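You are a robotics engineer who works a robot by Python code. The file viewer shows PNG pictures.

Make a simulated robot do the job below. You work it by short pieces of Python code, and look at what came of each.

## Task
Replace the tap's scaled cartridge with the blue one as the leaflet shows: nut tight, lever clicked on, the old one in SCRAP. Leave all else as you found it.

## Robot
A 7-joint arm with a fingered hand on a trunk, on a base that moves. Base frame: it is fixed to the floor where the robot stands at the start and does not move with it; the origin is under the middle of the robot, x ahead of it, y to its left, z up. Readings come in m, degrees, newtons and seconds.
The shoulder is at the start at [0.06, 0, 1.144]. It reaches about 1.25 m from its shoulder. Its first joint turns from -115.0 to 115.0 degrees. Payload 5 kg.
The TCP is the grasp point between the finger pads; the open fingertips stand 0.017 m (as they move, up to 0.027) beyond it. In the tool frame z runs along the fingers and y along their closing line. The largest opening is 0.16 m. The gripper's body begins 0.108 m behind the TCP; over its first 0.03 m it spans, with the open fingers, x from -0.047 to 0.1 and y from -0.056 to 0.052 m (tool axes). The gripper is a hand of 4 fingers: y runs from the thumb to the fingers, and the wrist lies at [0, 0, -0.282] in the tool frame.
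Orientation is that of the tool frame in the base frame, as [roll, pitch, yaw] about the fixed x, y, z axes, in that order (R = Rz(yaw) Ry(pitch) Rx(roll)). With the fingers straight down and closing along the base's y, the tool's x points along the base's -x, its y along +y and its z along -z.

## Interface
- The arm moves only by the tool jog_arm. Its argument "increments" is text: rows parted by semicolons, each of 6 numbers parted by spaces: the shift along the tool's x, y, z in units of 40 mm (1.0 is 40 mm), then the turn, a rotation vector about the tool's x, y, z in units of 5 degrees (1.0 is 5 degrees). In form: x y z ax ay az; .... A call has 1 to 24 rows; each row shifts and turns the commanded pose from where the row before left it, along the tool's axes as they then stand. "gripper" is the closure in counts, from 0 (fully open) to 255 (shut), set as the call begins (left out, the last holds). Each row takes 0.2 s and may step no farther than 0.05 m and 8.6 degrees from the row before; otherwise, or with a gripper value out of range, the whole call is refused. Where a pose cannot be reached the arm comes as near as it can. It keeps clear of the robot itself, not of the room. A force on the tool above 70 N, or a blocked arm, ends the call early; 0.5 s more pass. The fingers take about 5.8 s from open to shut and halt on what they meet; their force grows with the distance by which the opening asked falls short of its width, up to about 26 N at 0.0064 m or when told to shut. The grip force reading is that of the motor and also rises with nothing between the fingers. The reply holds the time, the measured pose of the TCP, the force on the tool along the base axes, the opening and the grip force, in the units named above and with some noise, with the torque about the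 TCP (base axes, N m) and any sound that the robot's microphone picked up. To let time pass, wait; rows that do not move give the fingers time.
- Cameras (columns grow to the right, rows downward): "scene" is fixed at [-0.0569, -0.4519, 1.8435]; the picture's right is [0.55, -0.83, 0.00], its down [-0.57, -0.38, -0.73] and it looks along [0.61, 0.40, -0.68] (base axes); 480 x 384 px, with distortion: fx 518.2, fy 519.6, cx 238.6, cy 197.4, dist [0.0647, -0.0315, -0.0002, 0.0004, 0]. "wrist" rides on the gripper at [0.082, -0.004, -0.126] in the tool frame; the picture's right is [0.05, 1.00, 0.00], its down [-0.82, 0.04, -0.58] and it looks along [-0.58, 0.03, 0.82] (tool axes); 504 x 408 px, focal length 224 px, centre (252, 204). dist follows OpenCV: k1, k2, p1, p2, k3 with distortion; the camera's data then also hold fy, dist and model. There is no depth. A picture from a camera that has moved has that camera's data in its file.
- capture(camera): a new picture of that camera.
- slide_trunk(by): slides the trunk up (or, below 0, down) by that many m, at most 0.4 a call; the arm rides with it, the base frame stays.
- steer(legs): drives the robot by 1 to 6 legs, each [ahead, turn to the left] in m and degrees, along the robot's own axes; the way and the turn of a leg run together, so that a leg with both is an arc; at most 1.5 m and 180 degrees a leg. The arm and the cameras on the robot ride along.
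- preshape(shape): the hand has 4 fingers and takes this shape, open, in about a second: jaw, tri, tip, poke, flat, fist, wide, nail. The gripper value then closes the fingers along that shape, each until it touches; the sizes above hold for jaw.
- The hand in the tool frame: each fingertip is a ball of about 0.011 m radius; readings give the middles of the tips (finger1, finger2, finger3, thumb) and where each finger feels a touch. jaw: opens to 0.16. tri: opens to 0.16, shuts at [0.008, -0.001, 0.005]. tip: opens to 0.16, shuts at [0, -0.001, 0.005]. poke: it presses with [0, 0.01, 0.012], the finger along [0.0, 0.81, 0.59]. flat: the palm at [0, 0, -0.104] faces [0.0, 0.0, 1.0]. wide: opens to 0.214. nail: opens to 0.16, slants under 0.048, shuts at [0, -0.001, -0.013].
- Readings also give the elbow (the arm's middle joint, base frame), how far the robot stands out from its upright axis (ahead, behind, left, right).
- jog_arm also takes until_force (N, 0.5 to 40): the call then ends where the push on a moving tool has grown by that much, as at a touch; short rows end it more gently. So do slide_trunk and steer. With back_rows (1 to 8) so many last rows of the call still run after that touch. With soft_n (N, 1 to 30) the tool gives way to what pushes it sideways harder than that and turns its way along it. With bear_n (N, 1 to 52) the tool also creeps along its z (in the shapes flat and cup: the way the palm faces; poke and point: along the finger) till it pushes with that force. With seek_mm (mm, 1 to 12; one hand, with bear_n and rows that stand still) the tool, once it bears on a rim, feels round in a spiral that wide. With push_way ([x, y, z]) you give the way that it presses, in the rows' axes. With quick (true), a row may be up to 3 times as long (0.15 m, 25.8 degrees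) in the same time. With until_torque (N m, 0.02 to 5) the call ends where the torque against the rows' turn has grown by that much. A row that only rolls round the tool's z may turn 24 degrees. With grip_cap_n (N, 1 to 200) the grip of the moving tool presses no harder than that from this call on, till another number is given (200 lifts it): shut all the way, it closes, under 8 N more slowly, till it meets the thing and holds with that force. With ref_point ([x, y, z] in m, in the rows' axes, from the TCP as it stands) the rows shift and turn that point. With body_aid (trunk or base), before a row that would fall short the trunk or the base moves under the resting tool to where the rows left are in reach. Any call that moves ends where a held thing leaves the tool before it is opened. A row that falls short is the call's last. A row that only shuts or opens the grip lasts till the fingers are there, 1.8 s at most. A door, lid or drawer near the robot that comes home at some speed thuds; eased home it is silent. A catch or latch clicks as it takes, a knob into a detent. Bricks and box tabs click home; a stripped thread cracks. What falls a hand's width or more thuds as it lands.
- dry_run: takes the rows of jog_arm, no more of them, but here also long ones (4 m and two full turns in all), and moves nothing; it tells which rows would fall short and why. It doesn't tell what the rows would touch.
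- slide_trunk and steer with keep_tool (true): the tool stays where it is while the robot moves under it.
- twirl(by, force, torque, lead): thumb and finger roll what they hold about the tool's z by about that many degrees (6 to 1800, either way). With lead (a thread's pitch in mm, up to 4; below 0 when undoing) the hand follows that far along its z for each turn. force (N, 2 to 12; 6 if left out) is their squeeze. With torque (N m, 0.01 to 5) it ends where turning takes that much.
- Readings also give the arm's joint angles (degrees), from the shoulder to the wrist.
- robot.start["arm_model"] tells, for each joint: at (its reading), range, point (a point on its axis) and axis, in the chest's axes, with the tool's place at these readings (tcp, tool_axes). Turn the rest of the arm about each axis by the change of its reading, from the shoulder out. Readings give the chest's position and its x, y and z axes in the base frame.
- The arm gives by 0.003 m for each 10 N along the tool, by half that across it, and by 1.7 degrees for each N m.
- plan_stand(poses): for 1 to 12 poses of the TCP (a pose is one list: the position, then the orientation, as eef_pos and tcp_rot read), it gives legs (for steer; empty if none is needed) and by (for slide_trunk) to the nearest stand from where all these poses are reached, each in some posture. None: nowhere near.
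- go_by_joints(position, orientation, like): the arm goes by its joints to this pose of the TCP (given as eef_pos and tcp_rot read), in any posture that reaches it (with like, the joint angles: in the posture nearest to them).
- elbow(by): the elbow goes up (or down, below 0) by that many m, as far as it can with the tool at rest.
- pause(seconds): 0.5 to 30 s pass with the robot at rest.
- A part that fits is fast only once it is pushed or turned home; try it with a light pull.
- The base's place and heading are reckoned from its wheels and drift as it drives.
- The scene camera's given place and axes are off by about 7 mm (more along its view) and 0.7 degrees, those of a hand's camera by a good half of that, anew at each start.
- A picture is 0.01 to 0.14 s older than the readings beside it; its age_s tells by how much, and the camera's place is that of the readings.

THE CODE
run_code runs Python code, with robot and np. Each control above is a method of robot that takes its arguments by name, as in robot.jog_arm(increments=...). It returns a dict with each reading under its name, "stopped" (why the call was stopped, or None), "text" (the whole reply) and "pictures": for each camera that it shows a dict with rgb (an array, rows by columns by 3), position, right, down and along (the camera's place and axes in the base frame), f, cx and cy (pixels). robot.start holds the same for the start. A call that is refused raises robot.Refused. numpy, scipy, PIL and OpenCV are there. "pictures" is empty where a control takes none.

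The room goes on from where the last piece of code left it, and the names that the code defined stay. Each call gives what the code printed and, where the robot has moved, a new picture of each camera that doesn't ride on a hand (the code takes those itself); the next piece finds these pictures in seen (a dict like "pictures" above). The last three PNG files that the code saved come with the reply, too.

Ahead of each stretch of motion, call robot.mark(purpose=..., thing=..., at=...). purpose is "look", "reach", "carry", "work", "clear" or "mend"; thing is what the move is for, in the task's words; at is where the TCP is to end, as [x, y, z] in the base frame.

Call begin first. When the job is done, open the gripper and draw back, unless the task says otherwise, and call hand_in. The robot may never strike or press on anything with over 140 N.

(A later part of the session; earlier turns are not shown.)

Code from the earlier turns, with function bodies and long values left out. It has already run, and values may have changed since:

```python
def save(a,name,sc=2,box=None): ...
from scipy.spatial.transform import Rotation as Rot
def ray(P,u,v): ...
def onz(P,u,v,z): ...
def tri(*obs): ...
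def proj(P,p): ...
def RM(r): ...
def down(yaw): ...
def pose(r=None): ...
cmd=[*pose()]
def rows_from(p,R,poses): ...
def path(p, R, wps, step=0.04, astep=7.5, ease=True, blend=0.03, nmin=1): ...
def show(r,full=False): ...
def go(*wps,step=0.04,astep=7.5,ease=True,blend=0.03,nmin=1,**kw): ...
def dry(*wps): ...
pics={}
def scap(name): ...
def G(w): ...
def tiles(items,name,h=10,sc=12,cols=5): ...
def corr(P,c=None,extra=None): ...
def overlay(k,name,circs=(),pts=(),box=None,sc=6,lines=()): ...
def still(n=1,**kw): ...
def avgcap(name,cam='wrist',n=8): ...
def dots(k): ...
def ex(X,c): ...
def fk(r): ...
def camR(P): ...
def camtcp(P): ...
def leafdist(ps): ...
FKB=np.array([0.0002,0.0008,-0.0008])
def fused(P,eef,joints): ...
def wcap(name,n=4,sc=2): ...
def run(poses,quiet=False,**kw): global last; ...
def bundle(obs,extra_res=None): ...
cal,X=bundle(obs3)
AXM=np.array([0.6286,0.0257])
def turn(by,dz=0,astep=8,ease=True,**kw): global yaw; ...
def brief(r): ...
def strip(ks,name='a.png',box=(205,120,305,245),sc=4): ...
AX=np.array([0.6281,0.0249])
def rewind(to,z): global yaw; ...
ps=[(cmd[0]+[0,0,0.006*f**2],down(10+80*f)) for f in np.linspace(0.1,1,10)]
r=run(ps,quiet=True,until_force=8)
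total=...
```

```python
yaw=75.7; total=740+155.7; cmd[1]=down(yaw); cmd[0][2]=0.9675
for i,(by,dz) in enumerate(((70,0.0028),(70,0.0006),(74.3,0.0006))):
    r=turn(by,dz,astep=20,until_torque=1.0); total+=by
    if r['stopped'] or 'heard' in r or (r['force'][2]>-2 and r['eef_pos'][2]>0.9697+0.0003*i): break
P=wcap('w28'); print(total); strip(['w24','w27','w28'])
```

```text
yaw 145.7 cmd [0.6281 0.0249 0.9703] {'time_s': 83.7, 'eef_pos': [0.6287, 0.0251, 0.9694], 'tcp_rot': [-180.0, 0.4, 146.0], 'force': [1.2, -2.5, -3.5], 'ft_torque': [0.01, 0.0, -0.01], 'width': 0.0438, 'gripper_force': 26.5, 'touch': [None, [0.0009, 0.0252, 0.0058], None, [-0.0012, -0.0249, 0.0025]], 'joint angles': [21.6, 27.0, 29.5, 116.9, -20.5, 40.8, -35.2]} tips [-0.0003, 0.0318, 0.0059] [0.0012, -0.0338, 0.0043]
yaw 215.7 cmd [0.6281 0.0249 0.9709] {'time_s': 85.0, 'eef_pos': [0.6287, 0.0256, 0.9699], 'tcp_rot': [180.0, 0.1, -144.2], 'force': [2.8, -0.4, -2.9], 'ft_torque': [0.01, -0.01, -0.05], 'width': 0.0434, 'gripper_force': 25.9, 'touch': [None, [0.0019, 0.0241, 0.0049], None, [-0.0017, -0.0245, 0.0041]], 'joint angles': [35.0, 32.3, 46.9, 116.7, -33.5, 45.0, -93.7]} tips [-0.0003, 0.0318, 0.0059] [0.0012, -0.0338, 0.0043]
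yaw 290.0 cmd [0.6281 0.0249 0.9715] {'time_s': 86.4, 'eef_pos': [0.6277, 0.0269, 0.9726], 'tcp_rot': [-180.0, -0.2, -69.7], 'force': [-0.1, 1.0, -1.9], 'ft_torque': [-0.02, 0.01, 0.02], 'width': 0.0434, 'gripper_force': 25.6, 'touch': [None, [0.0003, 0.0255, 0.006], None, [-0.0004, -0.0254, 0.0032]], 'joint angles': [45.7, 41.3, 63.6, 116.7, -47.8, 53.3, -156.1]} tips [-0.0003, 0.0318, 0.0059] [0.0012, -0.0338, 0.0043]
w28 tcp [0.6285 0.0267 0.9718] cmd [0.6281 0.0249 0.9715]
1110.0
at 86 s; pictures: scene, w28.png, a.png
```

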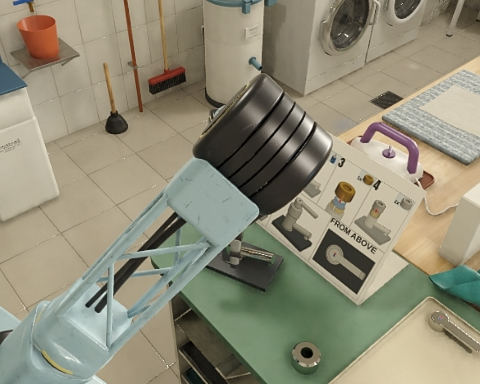

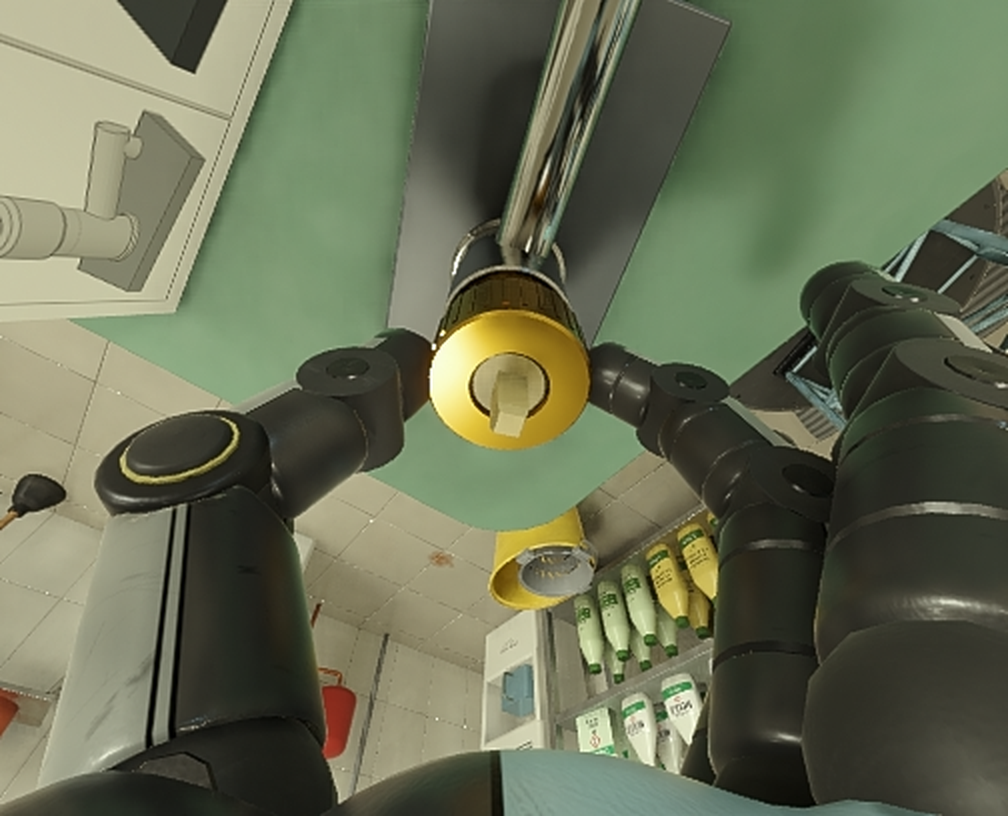

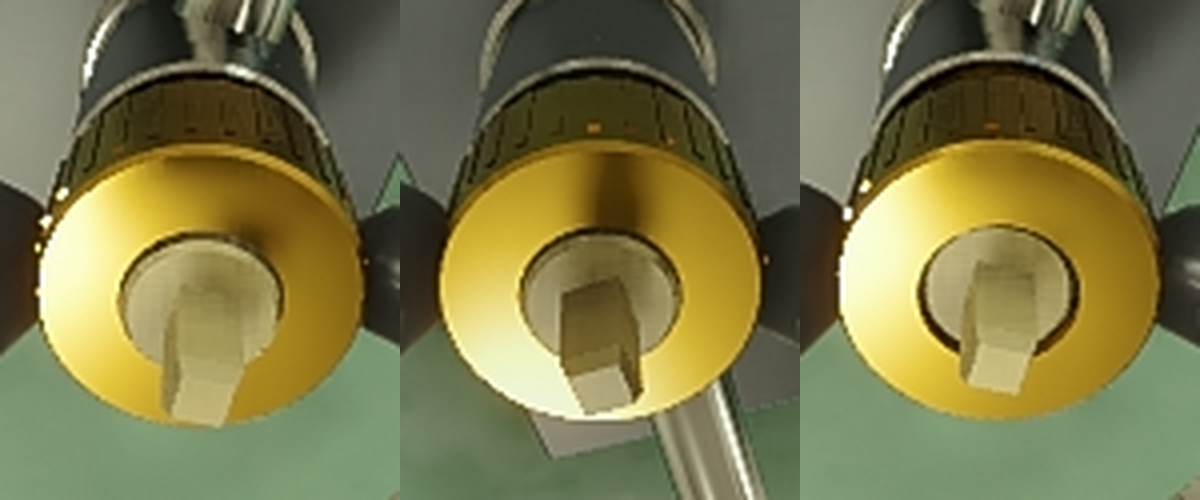

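```python
robot.mark(purpose='work',thing='nut',at=[*AX,1.04])
cmd[0][2]=0.972
r=go(([*AX,0.992],down(290)),step=0.005,ease=False,until_force=7)
if not r['stopped']:
    r=go(([*AX,1.04],down(290)),step=0.014)
P=wcap('w29')
```

```text
{'stopped': None, 'time_s': 87.9, 'eef_pos': [0.6267, 0.0247, 0.992], 'tcp_rot': [-179.9, -0.2, -70.0], 'force': [-0.1, -0.3, -1.7], 'ft_torque': [-0.03, -0.01, 0.01], 'width': 0.0434, 'gripper_force': 26.0, 'fingertips': [[0.03, 0.0949, 0.0049], [-0.0003, 0.0318, 0.0059], [-0.0302, 0.095, 0.0038], [0.0012, -0.0338, 0.0043]], 'touch': [None, [0.0009, 0.0251, 0.0054], None, [-0.0006, -0.0244, 0.0038]], 'joint angles': [47.1, 39.9, 65.4, 116.1, -45.8, 54.8, -157.3], "joints allow a turn about the tool's z of": [360.0, -30.0]}
{'stopped': None, 'time_s': 89.4, 'eef_pos': [0.629, 0.0259, 1.0411], 'tcp_rot': [-179.9, -0.2, -70.0], 'force': [-0.3, -0.3, -1.3], 'ft_torque': [0.01, -0.01, 0.0], 'width': 0.0434, 'gripper_force': 26.0, 'fingertips': [[0.03, 0.0949, 0.0049], [-0.0003, 0.0318, 0.0059], [-0.0302, 0.095, 0.0038], [0.0012, -0.0338, 0.0043]], 'touch': [None, [0.0014, 0.0254, 0.0058], None, [-0.0008, -0.0251, 0.0042]], 'joint angles': [50.2, 37.5, 70.1, 114.1, -42.0, 59.1, -160.0], "joints allow a turn about the tool's z of": [360.0, -30.0]}
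w29 tcp [0.6292 0.0259 1.0407] cmd [0.6281 0.0249 1.04  ]
at 89 s; pictures: scene, w29.png
```

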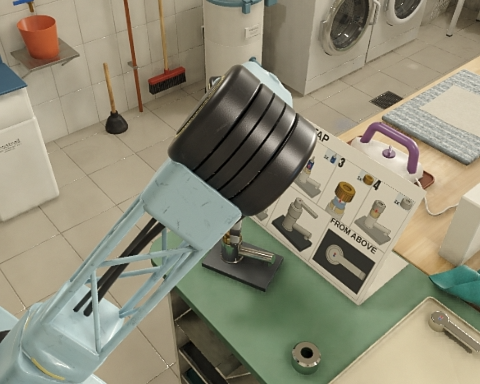

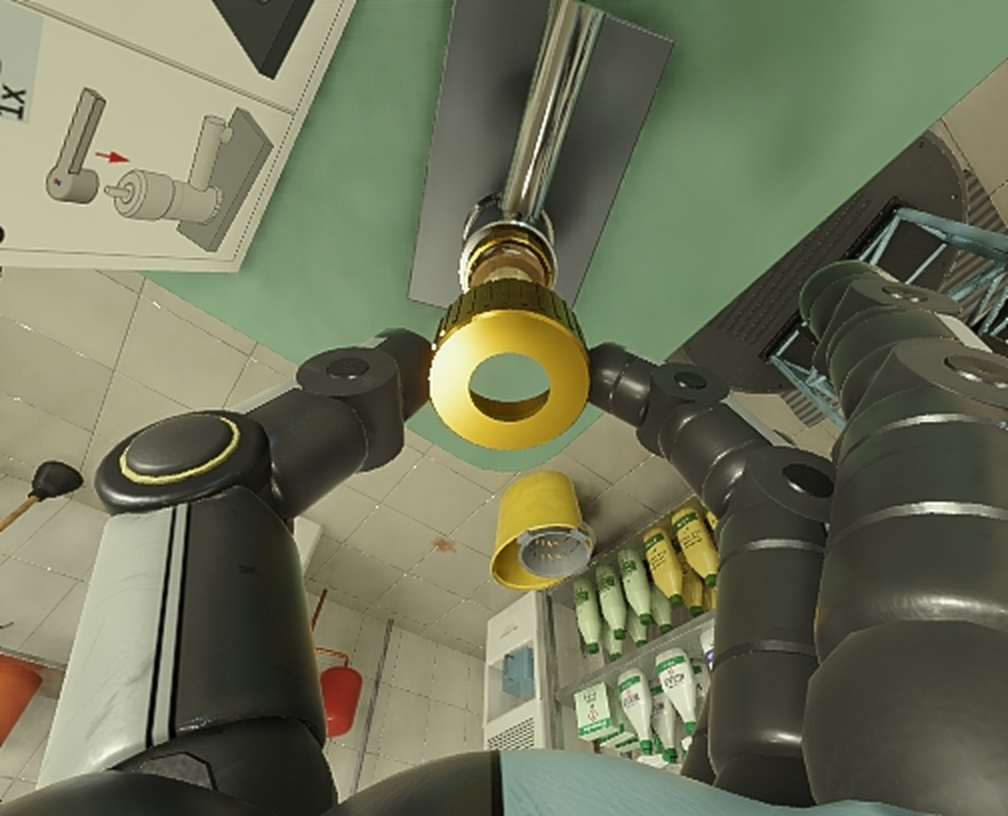

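```python
NUT=np.array([0.52,-0.145])
robot.mark(purpose='carry',thing='nut',at=[*NUT,0.887])
wps=[([0.565,-0.04,1.04],down(272)),([*NUT,0.96],down(245)),([*NUT,0.897],down(240))]
ps=path(cmd[0],cmd[1],wps,0.035,blend=0.035); print(leafdist(ps))
r=run(ps,quiet=True)
r=go(([*NUT,0.879],down(240)),step=0.0025,ease=False,until_force=2.5)
P=wcap('w30')
save(avgcap('s30','scene',6)['rgb'],'b.png',14,(208,208,258,268))
```

```text
0.1010588156946817
{'stopped': None, 'time_s': 93.8, 'eef_pos': [0.5198, -0.1451, 0.8809], 'tcp_rot': [-179.7, -0.2, -119.9], 'force': [-0.7, -0.5, -0.9], 'ft_torque': [-0.01, 0.01, 0.02], 'width': 0.0434, 'gripper_force': 26.0, 'fingertips': [[0.03, 0.0949, 0.0049], [-0.0003, 0.0318, 0.0059], [-0.0302, 0.095, 0.0038], [0.0012, -0.0338, 0.0043]], 'touch': [None, [0.0012, 0.025, 0.0057], None, [-0.0015, -0.0245, 0.0037]], 'joint angles': [56.0, 35.3, 45.3, 130.6, -49.6, 32.8, -122.2], "joints allow a turn about the tool's z of": [360.0, -70.0]}
w30 tcp [ 0.5203 -0.1449  0.8806] cmd [ 0.52  -0.145  0.879]
cam sd [0. 0. 0.]
at 94 s; pictures: scene, w30.png, b.png
```

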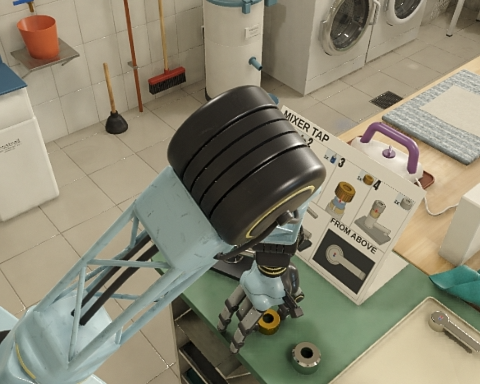

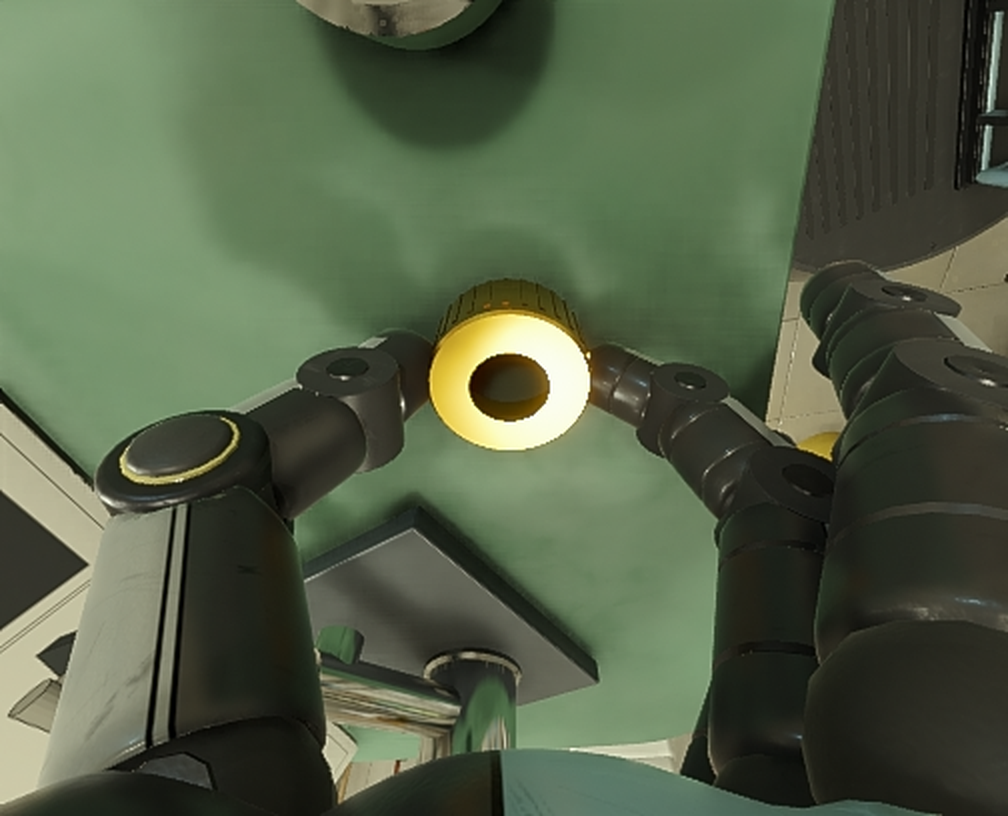

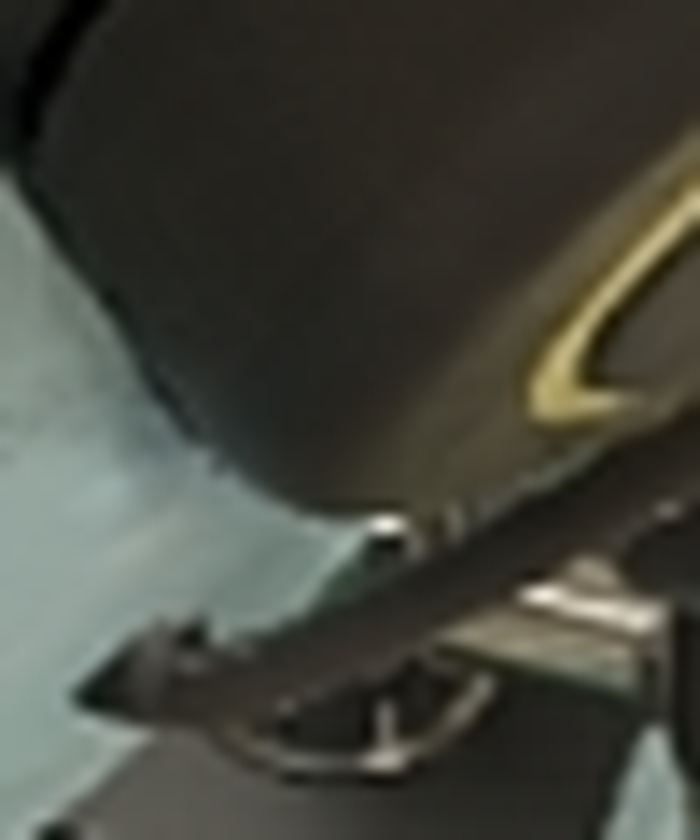

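```python
r=go(([*NUT,0.872],down(240)),step=0.0015,ease=False,until_force=2.0)
P=wcap('w31')
```

```text
{'stopped': "stopped in row 2: the force on the tool changed by as much as was asked; the commanded pose now lies on the row's line, as far along as the tool got", 'time_s': 94.7, 'eef_pos': [0.5198, -0.1451, 0.881], 'tcp_rot': [-179.7, -0.2, -119.8], 'force': [-0.3, -0.4, -1.4], 'ft_torque': [0.0, 0.0, 0.03], 'width': 0.0434, 'gripper_force': 25.9, 'fingertips': [[0.03, 0.0949, 0.0049], [-0.0003, 0.0318, 0.0059], [-0.0302, 0.095, 0.0038], [0.0012, -0.0338, 0.0043]], 'touch': [None, [0.0011, 0.0242, 0.0057], None, [-0.001, -0.0249, 0.0042]], 'joint angles': [56.0, 35.3, 45.3, 130.5, -49.6, 32.8, -122.2], "joints allow a turn about the tool's z of": [360.0, -70.0], 'stopped in row 2': "the force on the tool changed by as much as was asked; the commanded pose now lies on the row's line, as far along as the tool got"}
w31 tcp [ 0.5207 -0.1451  0.8808] cmd [ 0.52  -0.145  0.881]
at 95 s; pictures: scene, w31.png
```

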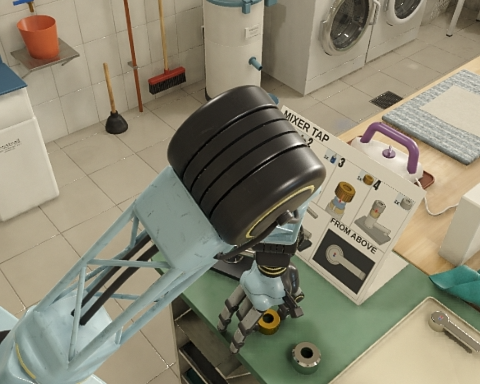

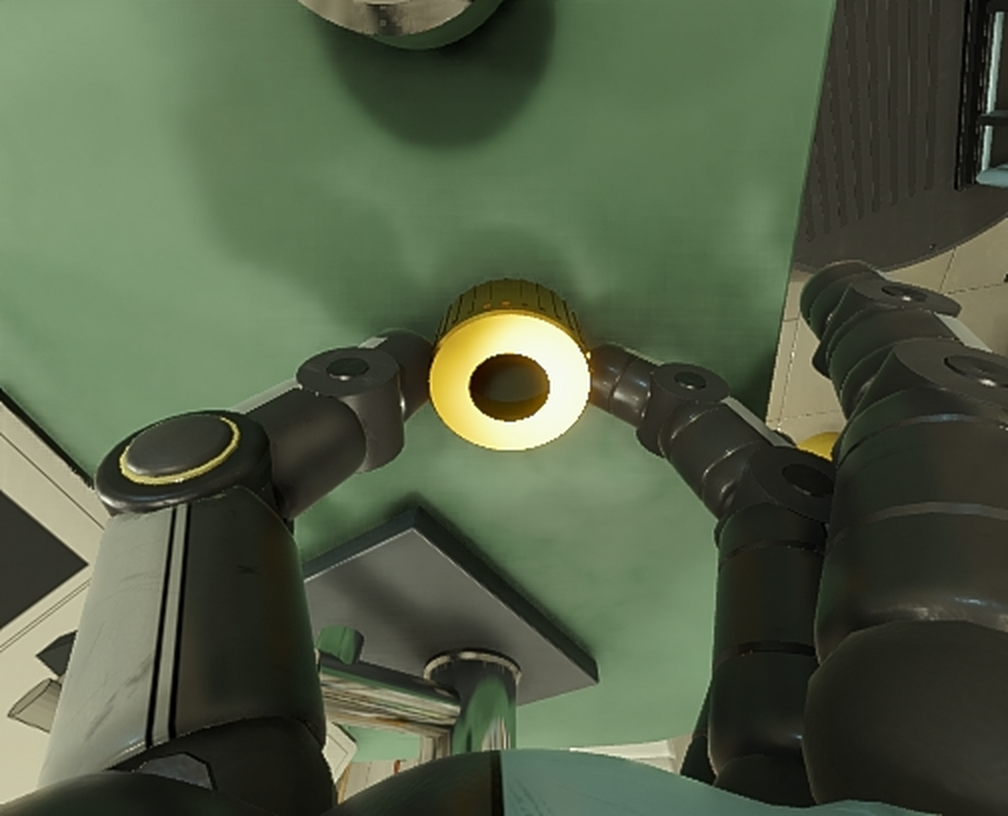

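```python
nut_park=(cmd[0].copy(),cmd[1])
robot.mark(purpose='clear',thing='nut',at=[*NUT,0.95])
r=still(1,gripper=G(0.060),quiet=True)
robot.mark(purpose='reach',thing='old cartridge',at=[*AX,0.965])
wps=[([*NUT,0.97],down(237)),([0.555,-0.08,1.035],down(218)),([*AX,1.035],down(187.6))]
ps=path(cmd[0],cmd[1],wps,0.04,blend=0.035); print(leafdist(ps))
r=run(ps)
P=wcap('w32')
cs=[([*AXM,0.964],0.017),([*AXM,0.950],0.02),([*AXM,0.976],0.012),([*AXM,0.940],0.025)]
overlay('w32','a.png',cs,pts=[X['stem']],box=(215,100,295,180),sc=11)
save(avgcap('s32','scene',6)['rgb'],'b.png',14,(208,208,258,268))
```

```text
0.10245112226264681
{'stopped': None, 'time_s': 99.3, 'eef_pos': [0.628, 0.0261, 1.0335], 'tcp_rot': [-179.8, -0.3, -172.2], 'force': [-0.2, 0.2, -0.9], 'ft_torque': [0.02, 0.01, 0.03], 'width': 0.0612, 'gripper_force': 0.0, 'fingertips': [[0.0296, 0.1233, -0.0127], [0.0006, 0.0409, 0.0057], [-0.0296, 0.122, -0.0126], [0.0, -0.0438, 0.0036]], 'joint angles': [35.1, 25.6, 46.5, 114.3, -24.5, 50.2, -73.1], "joints allow a turn about the tool's z of": [320.0, -130.0]}
w32 tcp [0.6286 0.0254 1.0335] cmd [0.6281 0.0249 1.035 ]
cam sd [0. 0. 0.]
at 99 s; pictures: scene, w32.png, a.png, b.png
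```

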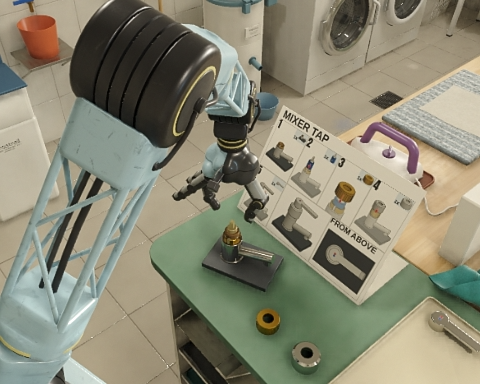

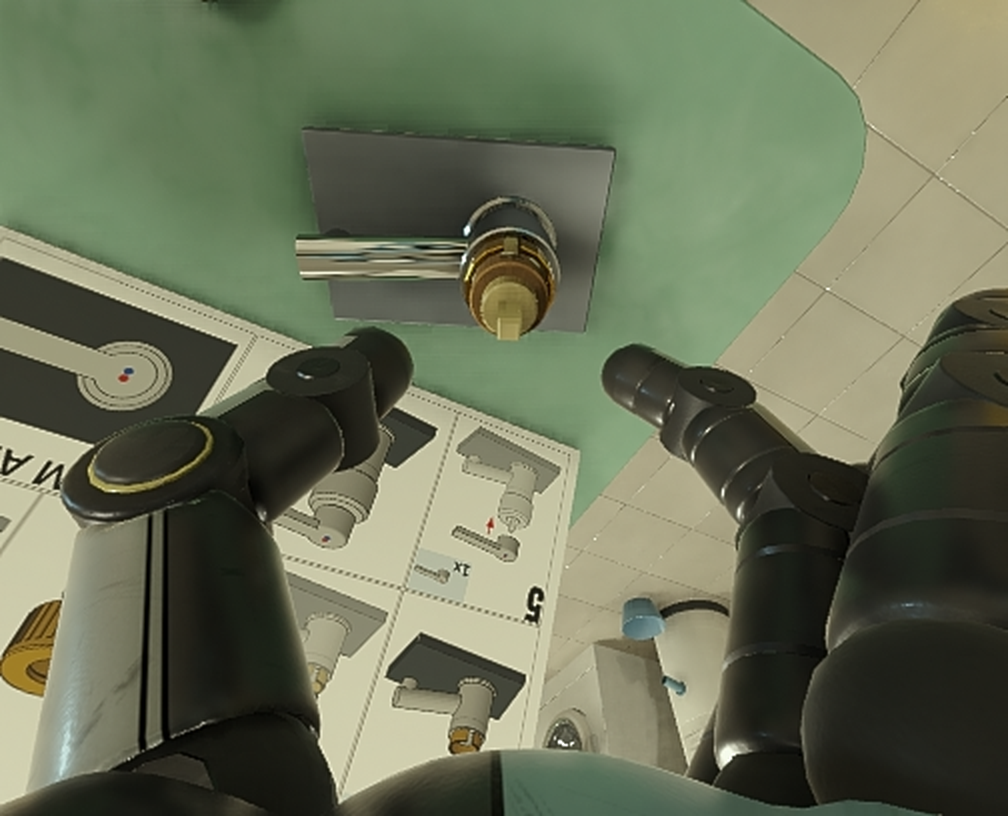

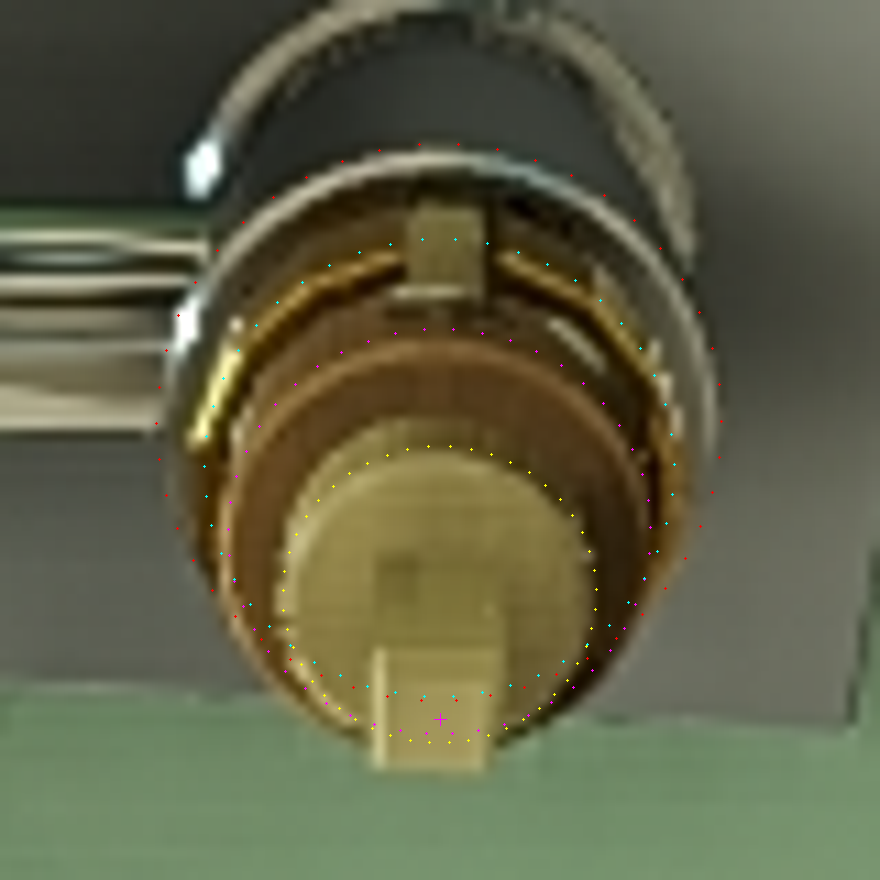

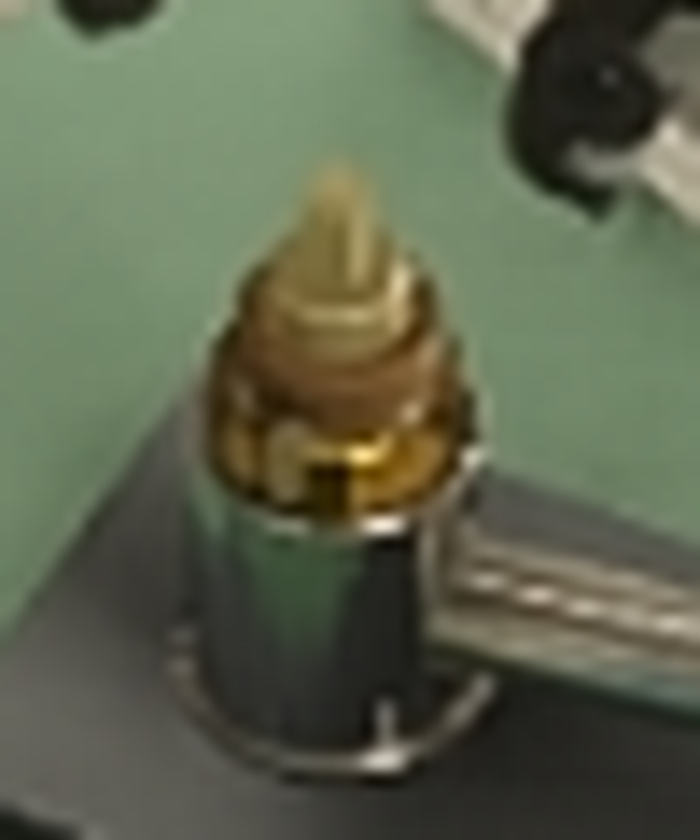

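```python
# blue stem top in w6,w14,w15
b6=(65+171/12,108+618/12); b14=(290-458/7,400-175/7); b15=(320-531/6,380-484/6)
bs,e=tri((corr(pics['w6']),*b6),(corr(pics['w14']),*b14),(corr(pics['w15']),*b15)); print(bs,e)
def cart(top,hd):
    x,y,z=top; Rz=Rot.from_euler('z',hd,degrees=True)
    cs=[([x,y,z-0.0205],0.012),([x,y,z-0.0315],0.0172),([x,y,z-0.0755],0.0172)]
    key=[top+Rz.apply([0.0205,a*0.0034,h]) for a,h in((-1,-0.0475),(1,-0.0475),(1,-0.062),(-1,-0.062),(-1,-0.0475))]
    sq=[top+Rz.apply([a*0.0038,b*0.0038,0]) for a,b in((-1,-1),(1,-1),(1,1),(-1,1),(-1,-1))]
    return dict(circs=cs,lines=[key,sq])
overlay('w14','a.png',**cart(bs,164),box=(190,280,270,385),sc=9)
overlay('w6','b.png',**cart(bs,164),box=(65,108,145,178),sc=11)
d=cart(X['stem']+[0.0005,-0.0005,0],187.6); d['circs'][2]=([*AXM,0.952],0.0205)
overlay('w32','c.png',**d,box=(215,100,295,180),sc=11)
```

```text
[ 0.4738 -0.4066  0.9354] [0.0003, 0.0007, 0.0007]
at 99 s; pictures: a.png, b.png, c.png
```

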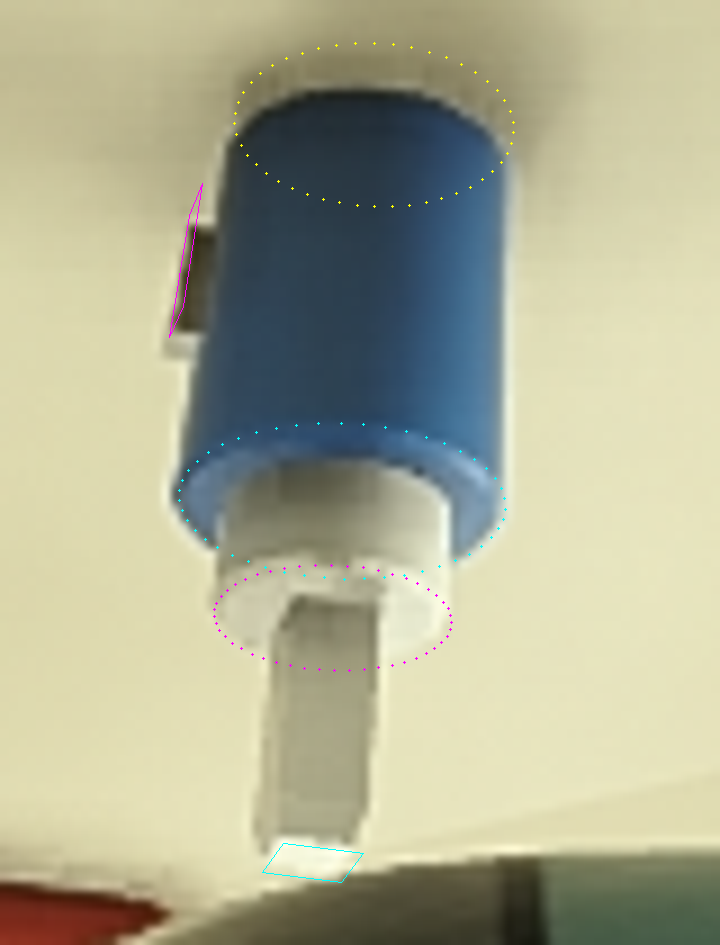

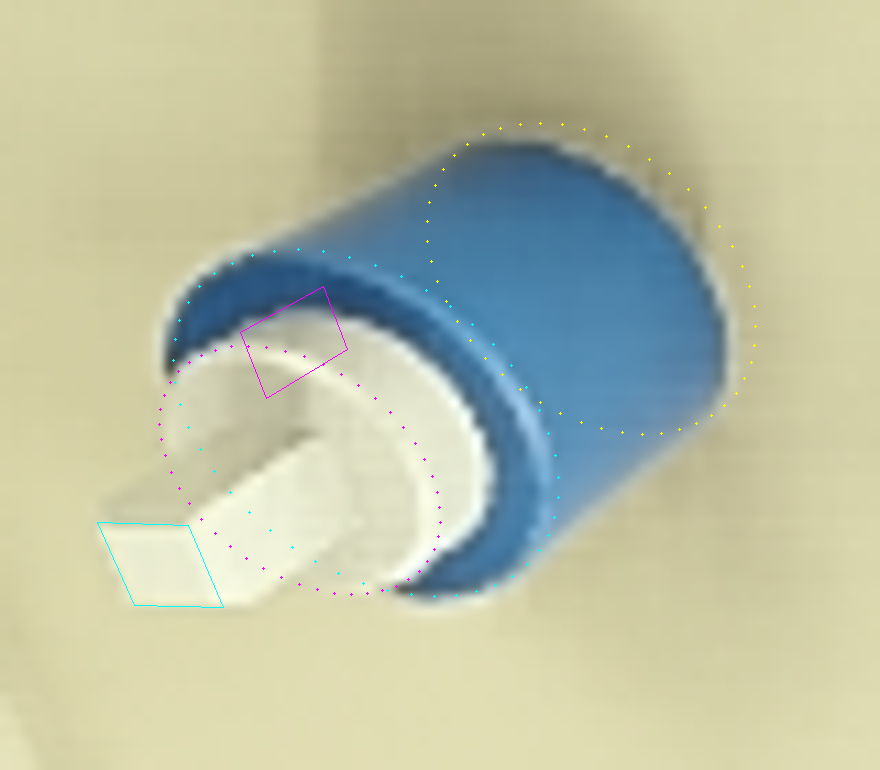

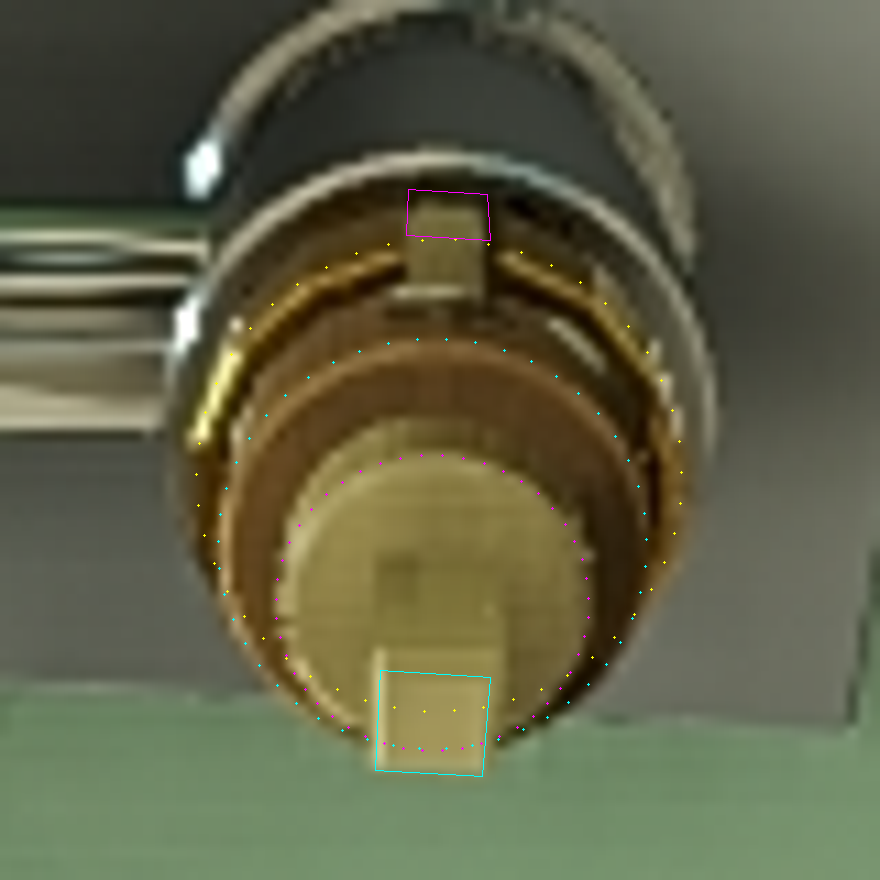

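```python
AX=np.array([0.6284,0.0249])
r=go(([*AX,0.967],down(187.6)),step=0.018,gripper=G(0.047))
P=wcap('w33')
r=still(1,gripper=G(0.022))
P=wcap('w34')
strip(['w33','w34'],box=(195,120,315,245),sc=5)
```

```text
{'stopped': None, 'time_s': 100.7, 'eef_pos': [0.6283, 0.0255, 0.9672], 'tcp_rot': [-179.8, -0.3, -172.2], 'force': [0.1, 0.8, 0.5], 'ft_torque': [0.04, -0.02, 0.0], 'width': 0.0479, 'gripper_force': 0.1, 'fingertips': [[0.0297, 0.1248, -0.0154], [-0.0001, 0.0344, 0.0053], [-0.03, 0.1233, -0.0142], [0.0003, -0.0376, 0.0046]], 'joint angles': [31.6, 31.1, 42.6, 116.5, -30.6, 44.1, -68.1], "joints allow a turn about the tool's z of": [320.0, -130.0]}
w33 tcp [0.6286 0.0253 0.9664] cmd [0.6284 0.0249 0.967 ]
{'stopped': None, 'time_s': 102.0, 'eef_pos': [0.6283, 0.0256, 0.9674], 'tcp_rot': [-179.8, -0.3, -172.2], 'force': [0.1, 0.3, 0.7], 'mean force': [-0.12, 0.44, -0.21], 'ft_torque': [0.03, 0.01, -0.02], 'width': 0.0335, 'gripper_force': 25.6, 'fingertips': [[0.0299, 0.1107, -0.0043], [0.0, 0.0237, 0.0041], [-0.03, 0.1106, -0.0032], [-0.0003, -0.0273, 0.0028]], 'touch': [None, [0.0005, 0.0171, 0.005], None, [0.0001, -0.0178, 0.0033]], 'joint angles': [31.7, 31.0, 42.7, 116.6, -30.6, 44.0, -68.1], "joints allow a turn about the tool's z of": [320.0, -130.0]}
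w34 tcp [0.6286 0.0254 0.9668] cmd [0.6284 0.0249 0.967 ]
at 102 s; pictures: scene, w33.png, w34.png, a.png
```

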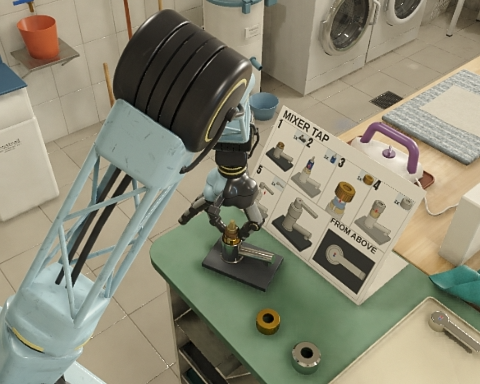

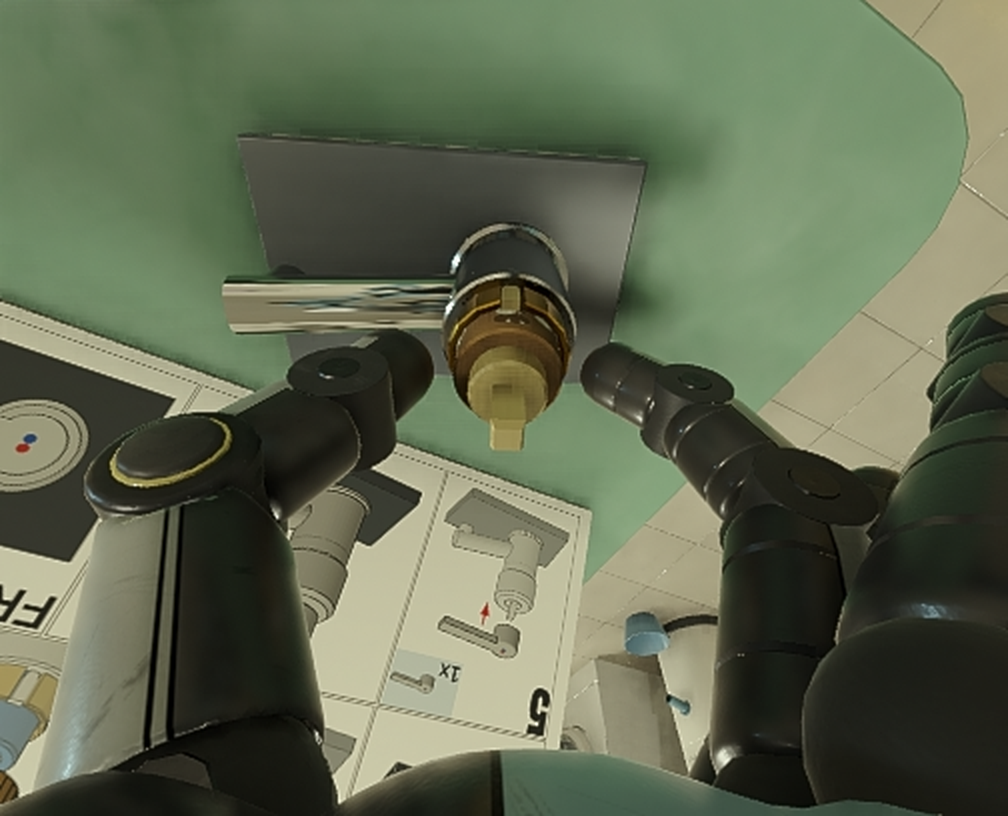

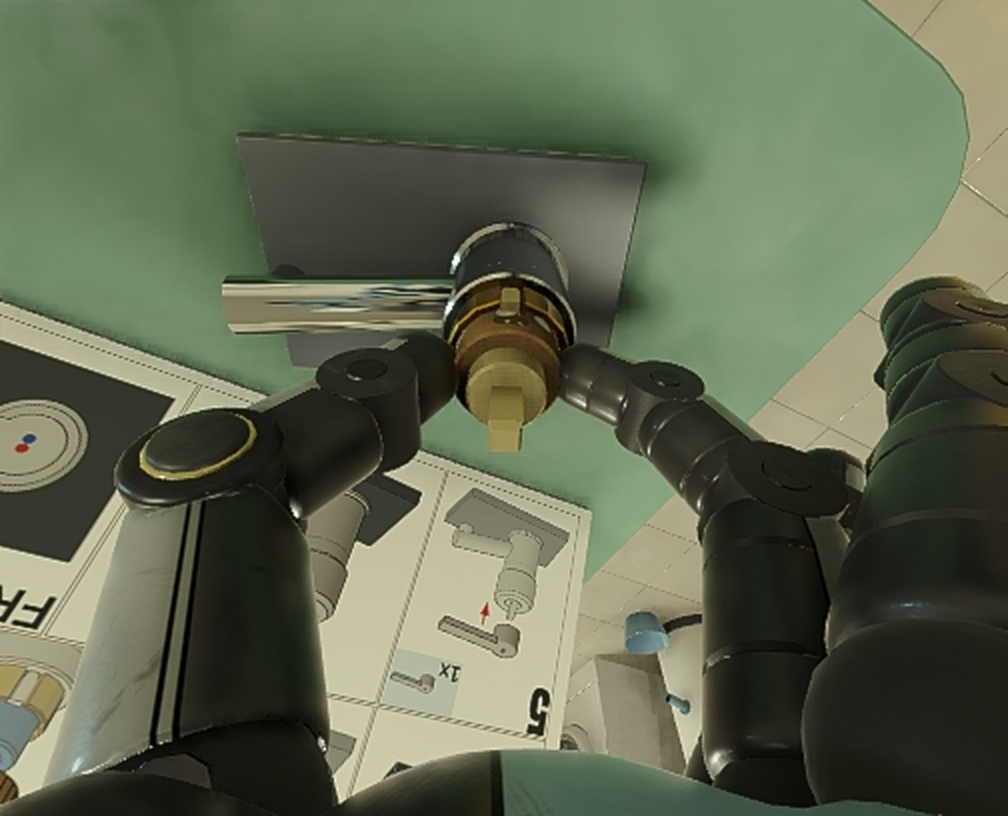

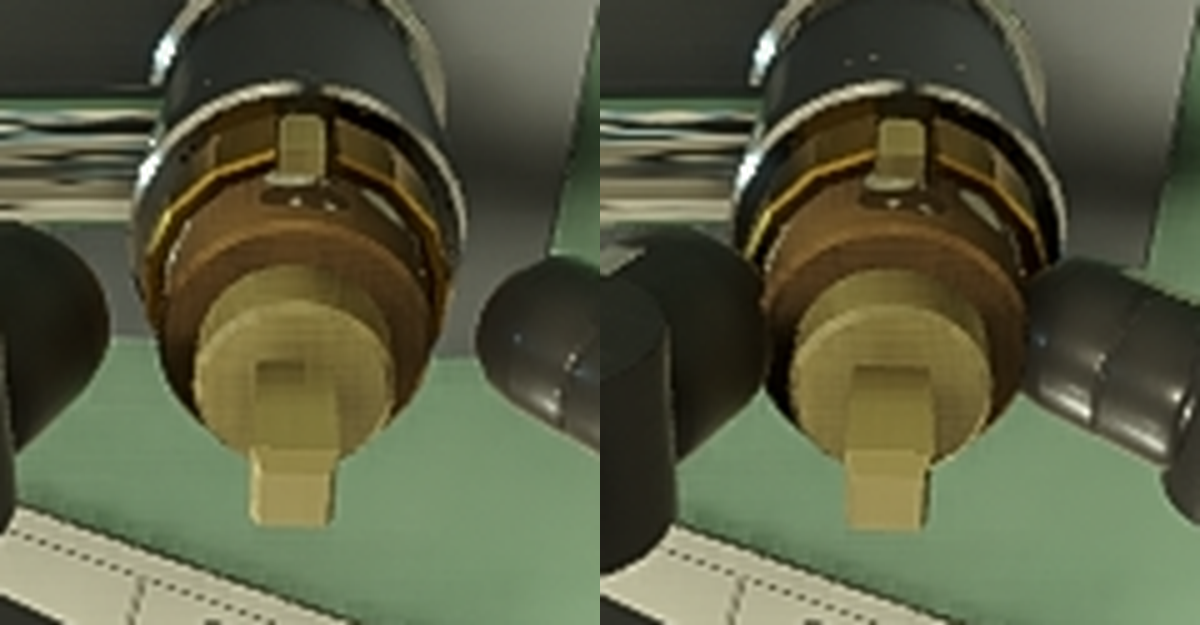

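```python
robot.mark(purpose='work',thing='old cartridge',at=[*AX,1.025])
r=go(([*AX,0.997],down(187.6)),step=0.005,ease=False,until_force=20)
if not r['stopped']: r=go(([*AX,1.025],down(187.6)),step=0.014)
P=wcap('w35')
strip(['w34','w35'],box=(195,100,315,245),sc=5)
# bin corners from w15 and w6
C15=corr(pics['w15'])
for z in(0.89,0.895):
    print(z,[onz(C15,320-u/6,380-v/6,z) for u,v in((632,175),(945,222),(975,85),(700,52))])
print([onz(C15,320-u/6,380-v/6,0.8655) for u,v in((627,250),(925,295))])
print([onz(corr(pics['w6']),u,v,0.892) for u,v in((178,271),(186,312))])
```

```text
{'stopped': None, 'time_s': 103.9, 'eef_pos': [0.6279, 0.0252, 0.9965], 'tcp_rot': [-179.8, -0.2, -172.2], 'force': [-0.3, 0.3, -1.0], 'ft_torque': [0.02, 0.0, 0.01], 'width': 0.0335, 'gripper_force': 26.3, 'fingertips': [[0.0301, 0.0941, 0.005], [0.0, 0.0237, 0.0041], [-0.03, 0.094, 0.0048], [-0.0003, -0.0273, 0.0028]], 'touch': [None, [-0.0001, 0.0166, 0.0045], None, [0.0002, -0.018, 0.0027]], 'joint angles': [33.4, 28.6, 44.6, 115.7, -27.9, 46.7, -70.3], "joints allow a turn about the tool's z of": [320.0, -130.0]}
{'stopped': None, 'time_s': 104.9, 'eef_pos': [0.6286, 0.025, 1.0251], 'tcp_rot': [-179.8, -0.3, -172.2], 'force': [0.2, 0.0, -0.8], 'ft_torque': [0.02, 0.0, 0.01], 'width': 0.0335, 'gripper_force': 26.2, 'fingertips': [[0.0301, 0.0941, 0.005], [0.0, 0.0237, 0.0041], [-0.03, 0.094, 0.0048], [-0.0003, -0.0273, 0.0028]], 'touch': [None, [0.0003, 0.0169, 0.0055], None, [0.0006, -0.0174, 0.0032]], 'joint angles': [34.8, 26.5, 46.3, 114.6, -25.5, 49.5, -72.3], "joints allow a turn about the tool's z of": [320.0, -130.0]}
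w35 tcp [0.6293 0.0257 1.0245] cmd [0.6284 0.0249 1.025 ]
0.89 [array([ 0.4386, -0.6532,  0.89  ]), array([ 0.3458, -0.6261,  0.89  ]), array([ 0.317 , -0.7308,  0.89  ]), array([ 0.4098, -0.7551,  0.89  ])]
0.895 [array([ 0.4399, -0.6405,  0.895 ]), array([ 0.3496, -0.6141,  0.895 ]), array([ 0.3216, -0.716 ,  0.895 ]), array([ 0.4119, -0.7396,  0.895 ])]
[array([ 0.4367, -0.6586,  0.8655]), array([ 0.3429, -0.6333,  0.8655])]
[array([ 0.4589, -0.6268,  0.892 ]), array([ 0.4205, -0.7465,  0.892 ])]
at 105 s; pictures: scene, w35.png, a.png
```

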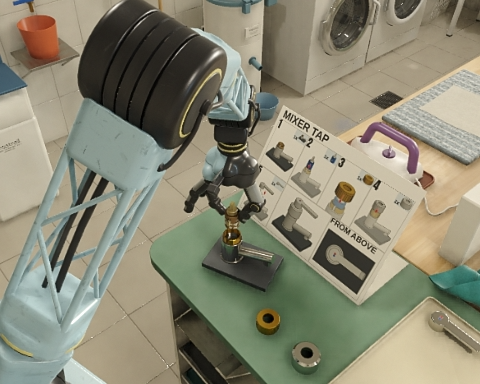

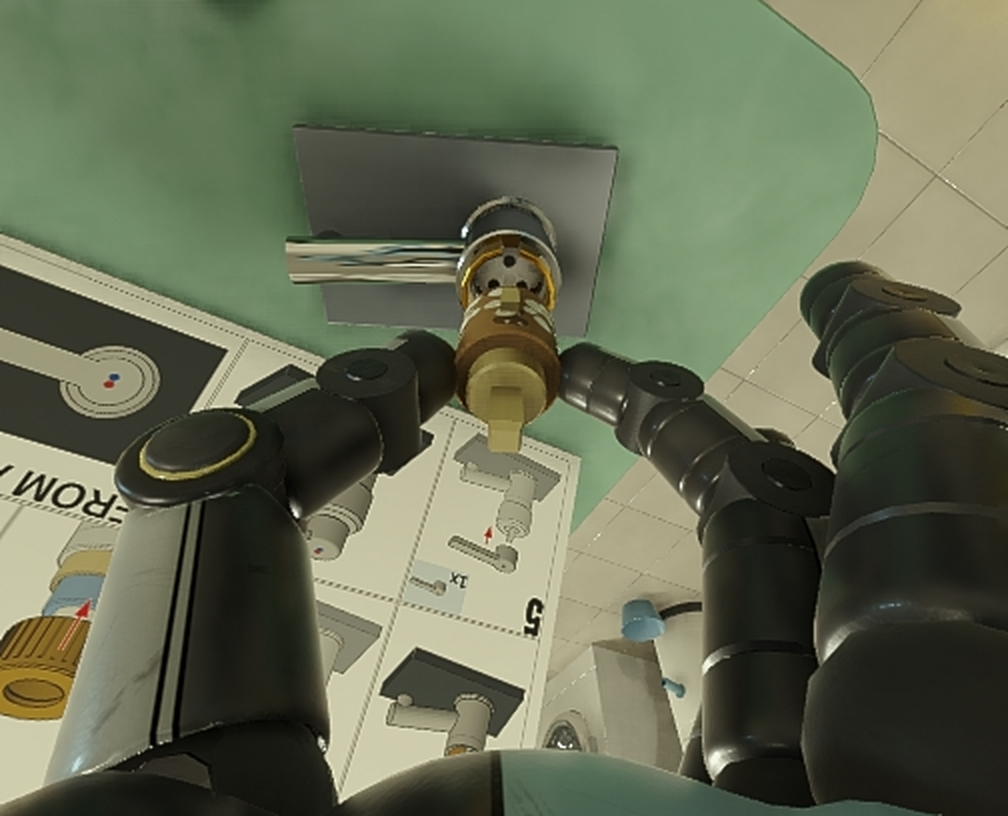

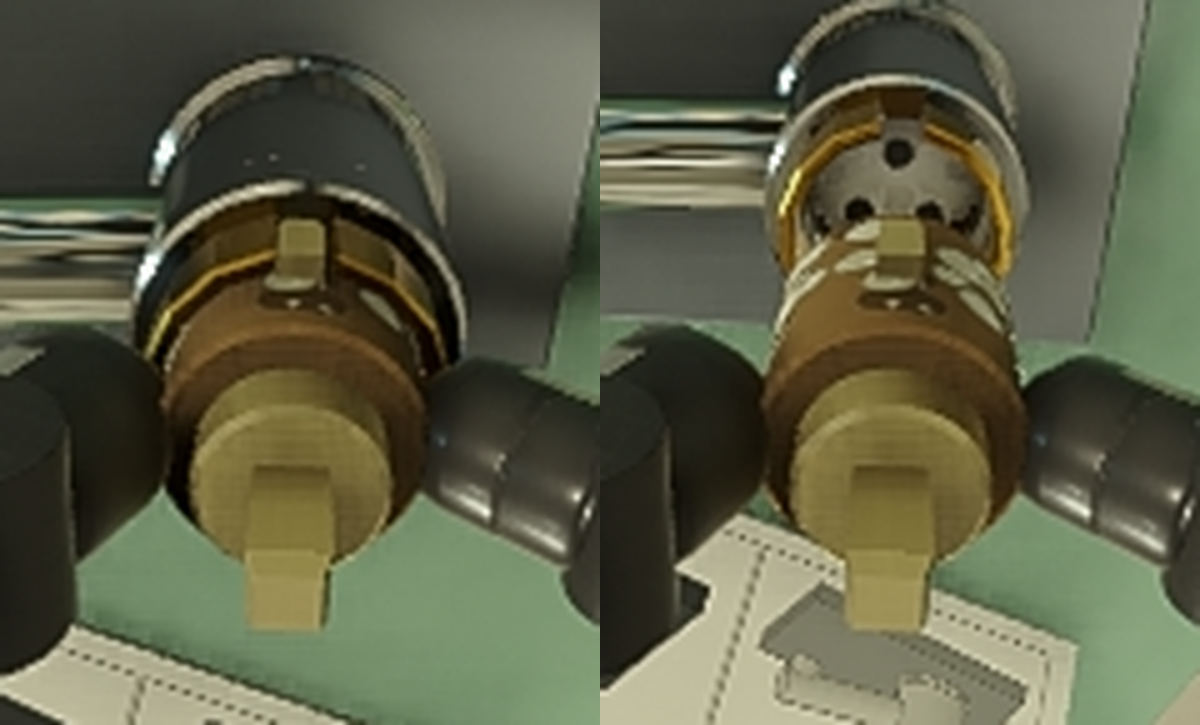

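```python
robot.mark(purpose='carry',thing='old cartridge',at=[0.385,-0.685,0.907])
wps=[([0.47,-0.33,1.04],down(175)),([0.36,-0.645,0.985],down(164))]
dry(*wps)
ps=path(cmd[0],cmd[1],wps,0.048,blend=0.15); print(leafdist(ps))
r=run(ps)
P=wcap('w36')
save(np.rot90(P['rgb'][80:260,110:330],2),'a.png',5)
```

```text
every row is in reach
fingertips at the last pose, as now bent (base frame): [[0.357, -0.545, 0.981], [0.366, -0.621, 0.981], [0.414, -0.562, 0.981], [0.352, -0.671, 0.983]]
0.15025306800666927
{'stopped': None, 'time_s': 108.8, 'eef_pos': [0.3604, -0.6434, 0.9852], 'tcp_rot': [-179.9, 0.1, 163.9], 'force': [0.6, -0.2, -0.3], 'ft_torque': [-0.04, 0.05, -0.06], 'width': 0.0335, 'gripper_force': 26.0, 'fingertips': [[0.0301, 0.0941, 0.005], [0.0, 0.0237, 0.0041], [-0.03, 0.094, 0.0048], [-0.0003, -0.0273, 0.0028]], 'touch': [None, [-0.0002, 0.0168, 0.0048], None, [-0.0004, -0.018, 0.0021]], 'joint angles': [86.3, 39.3, 30.8, 93.4, -23.8, 54.0, -120.9], "joints allow a turn about the tool's z of": [350.0, -70.0]}
w36 tcp [ 0.3609 -0.644   0.9855] cmd [ 0.36  -0.645  0.985]
at 109 s; pictures: scene, w36.png, a.png
```

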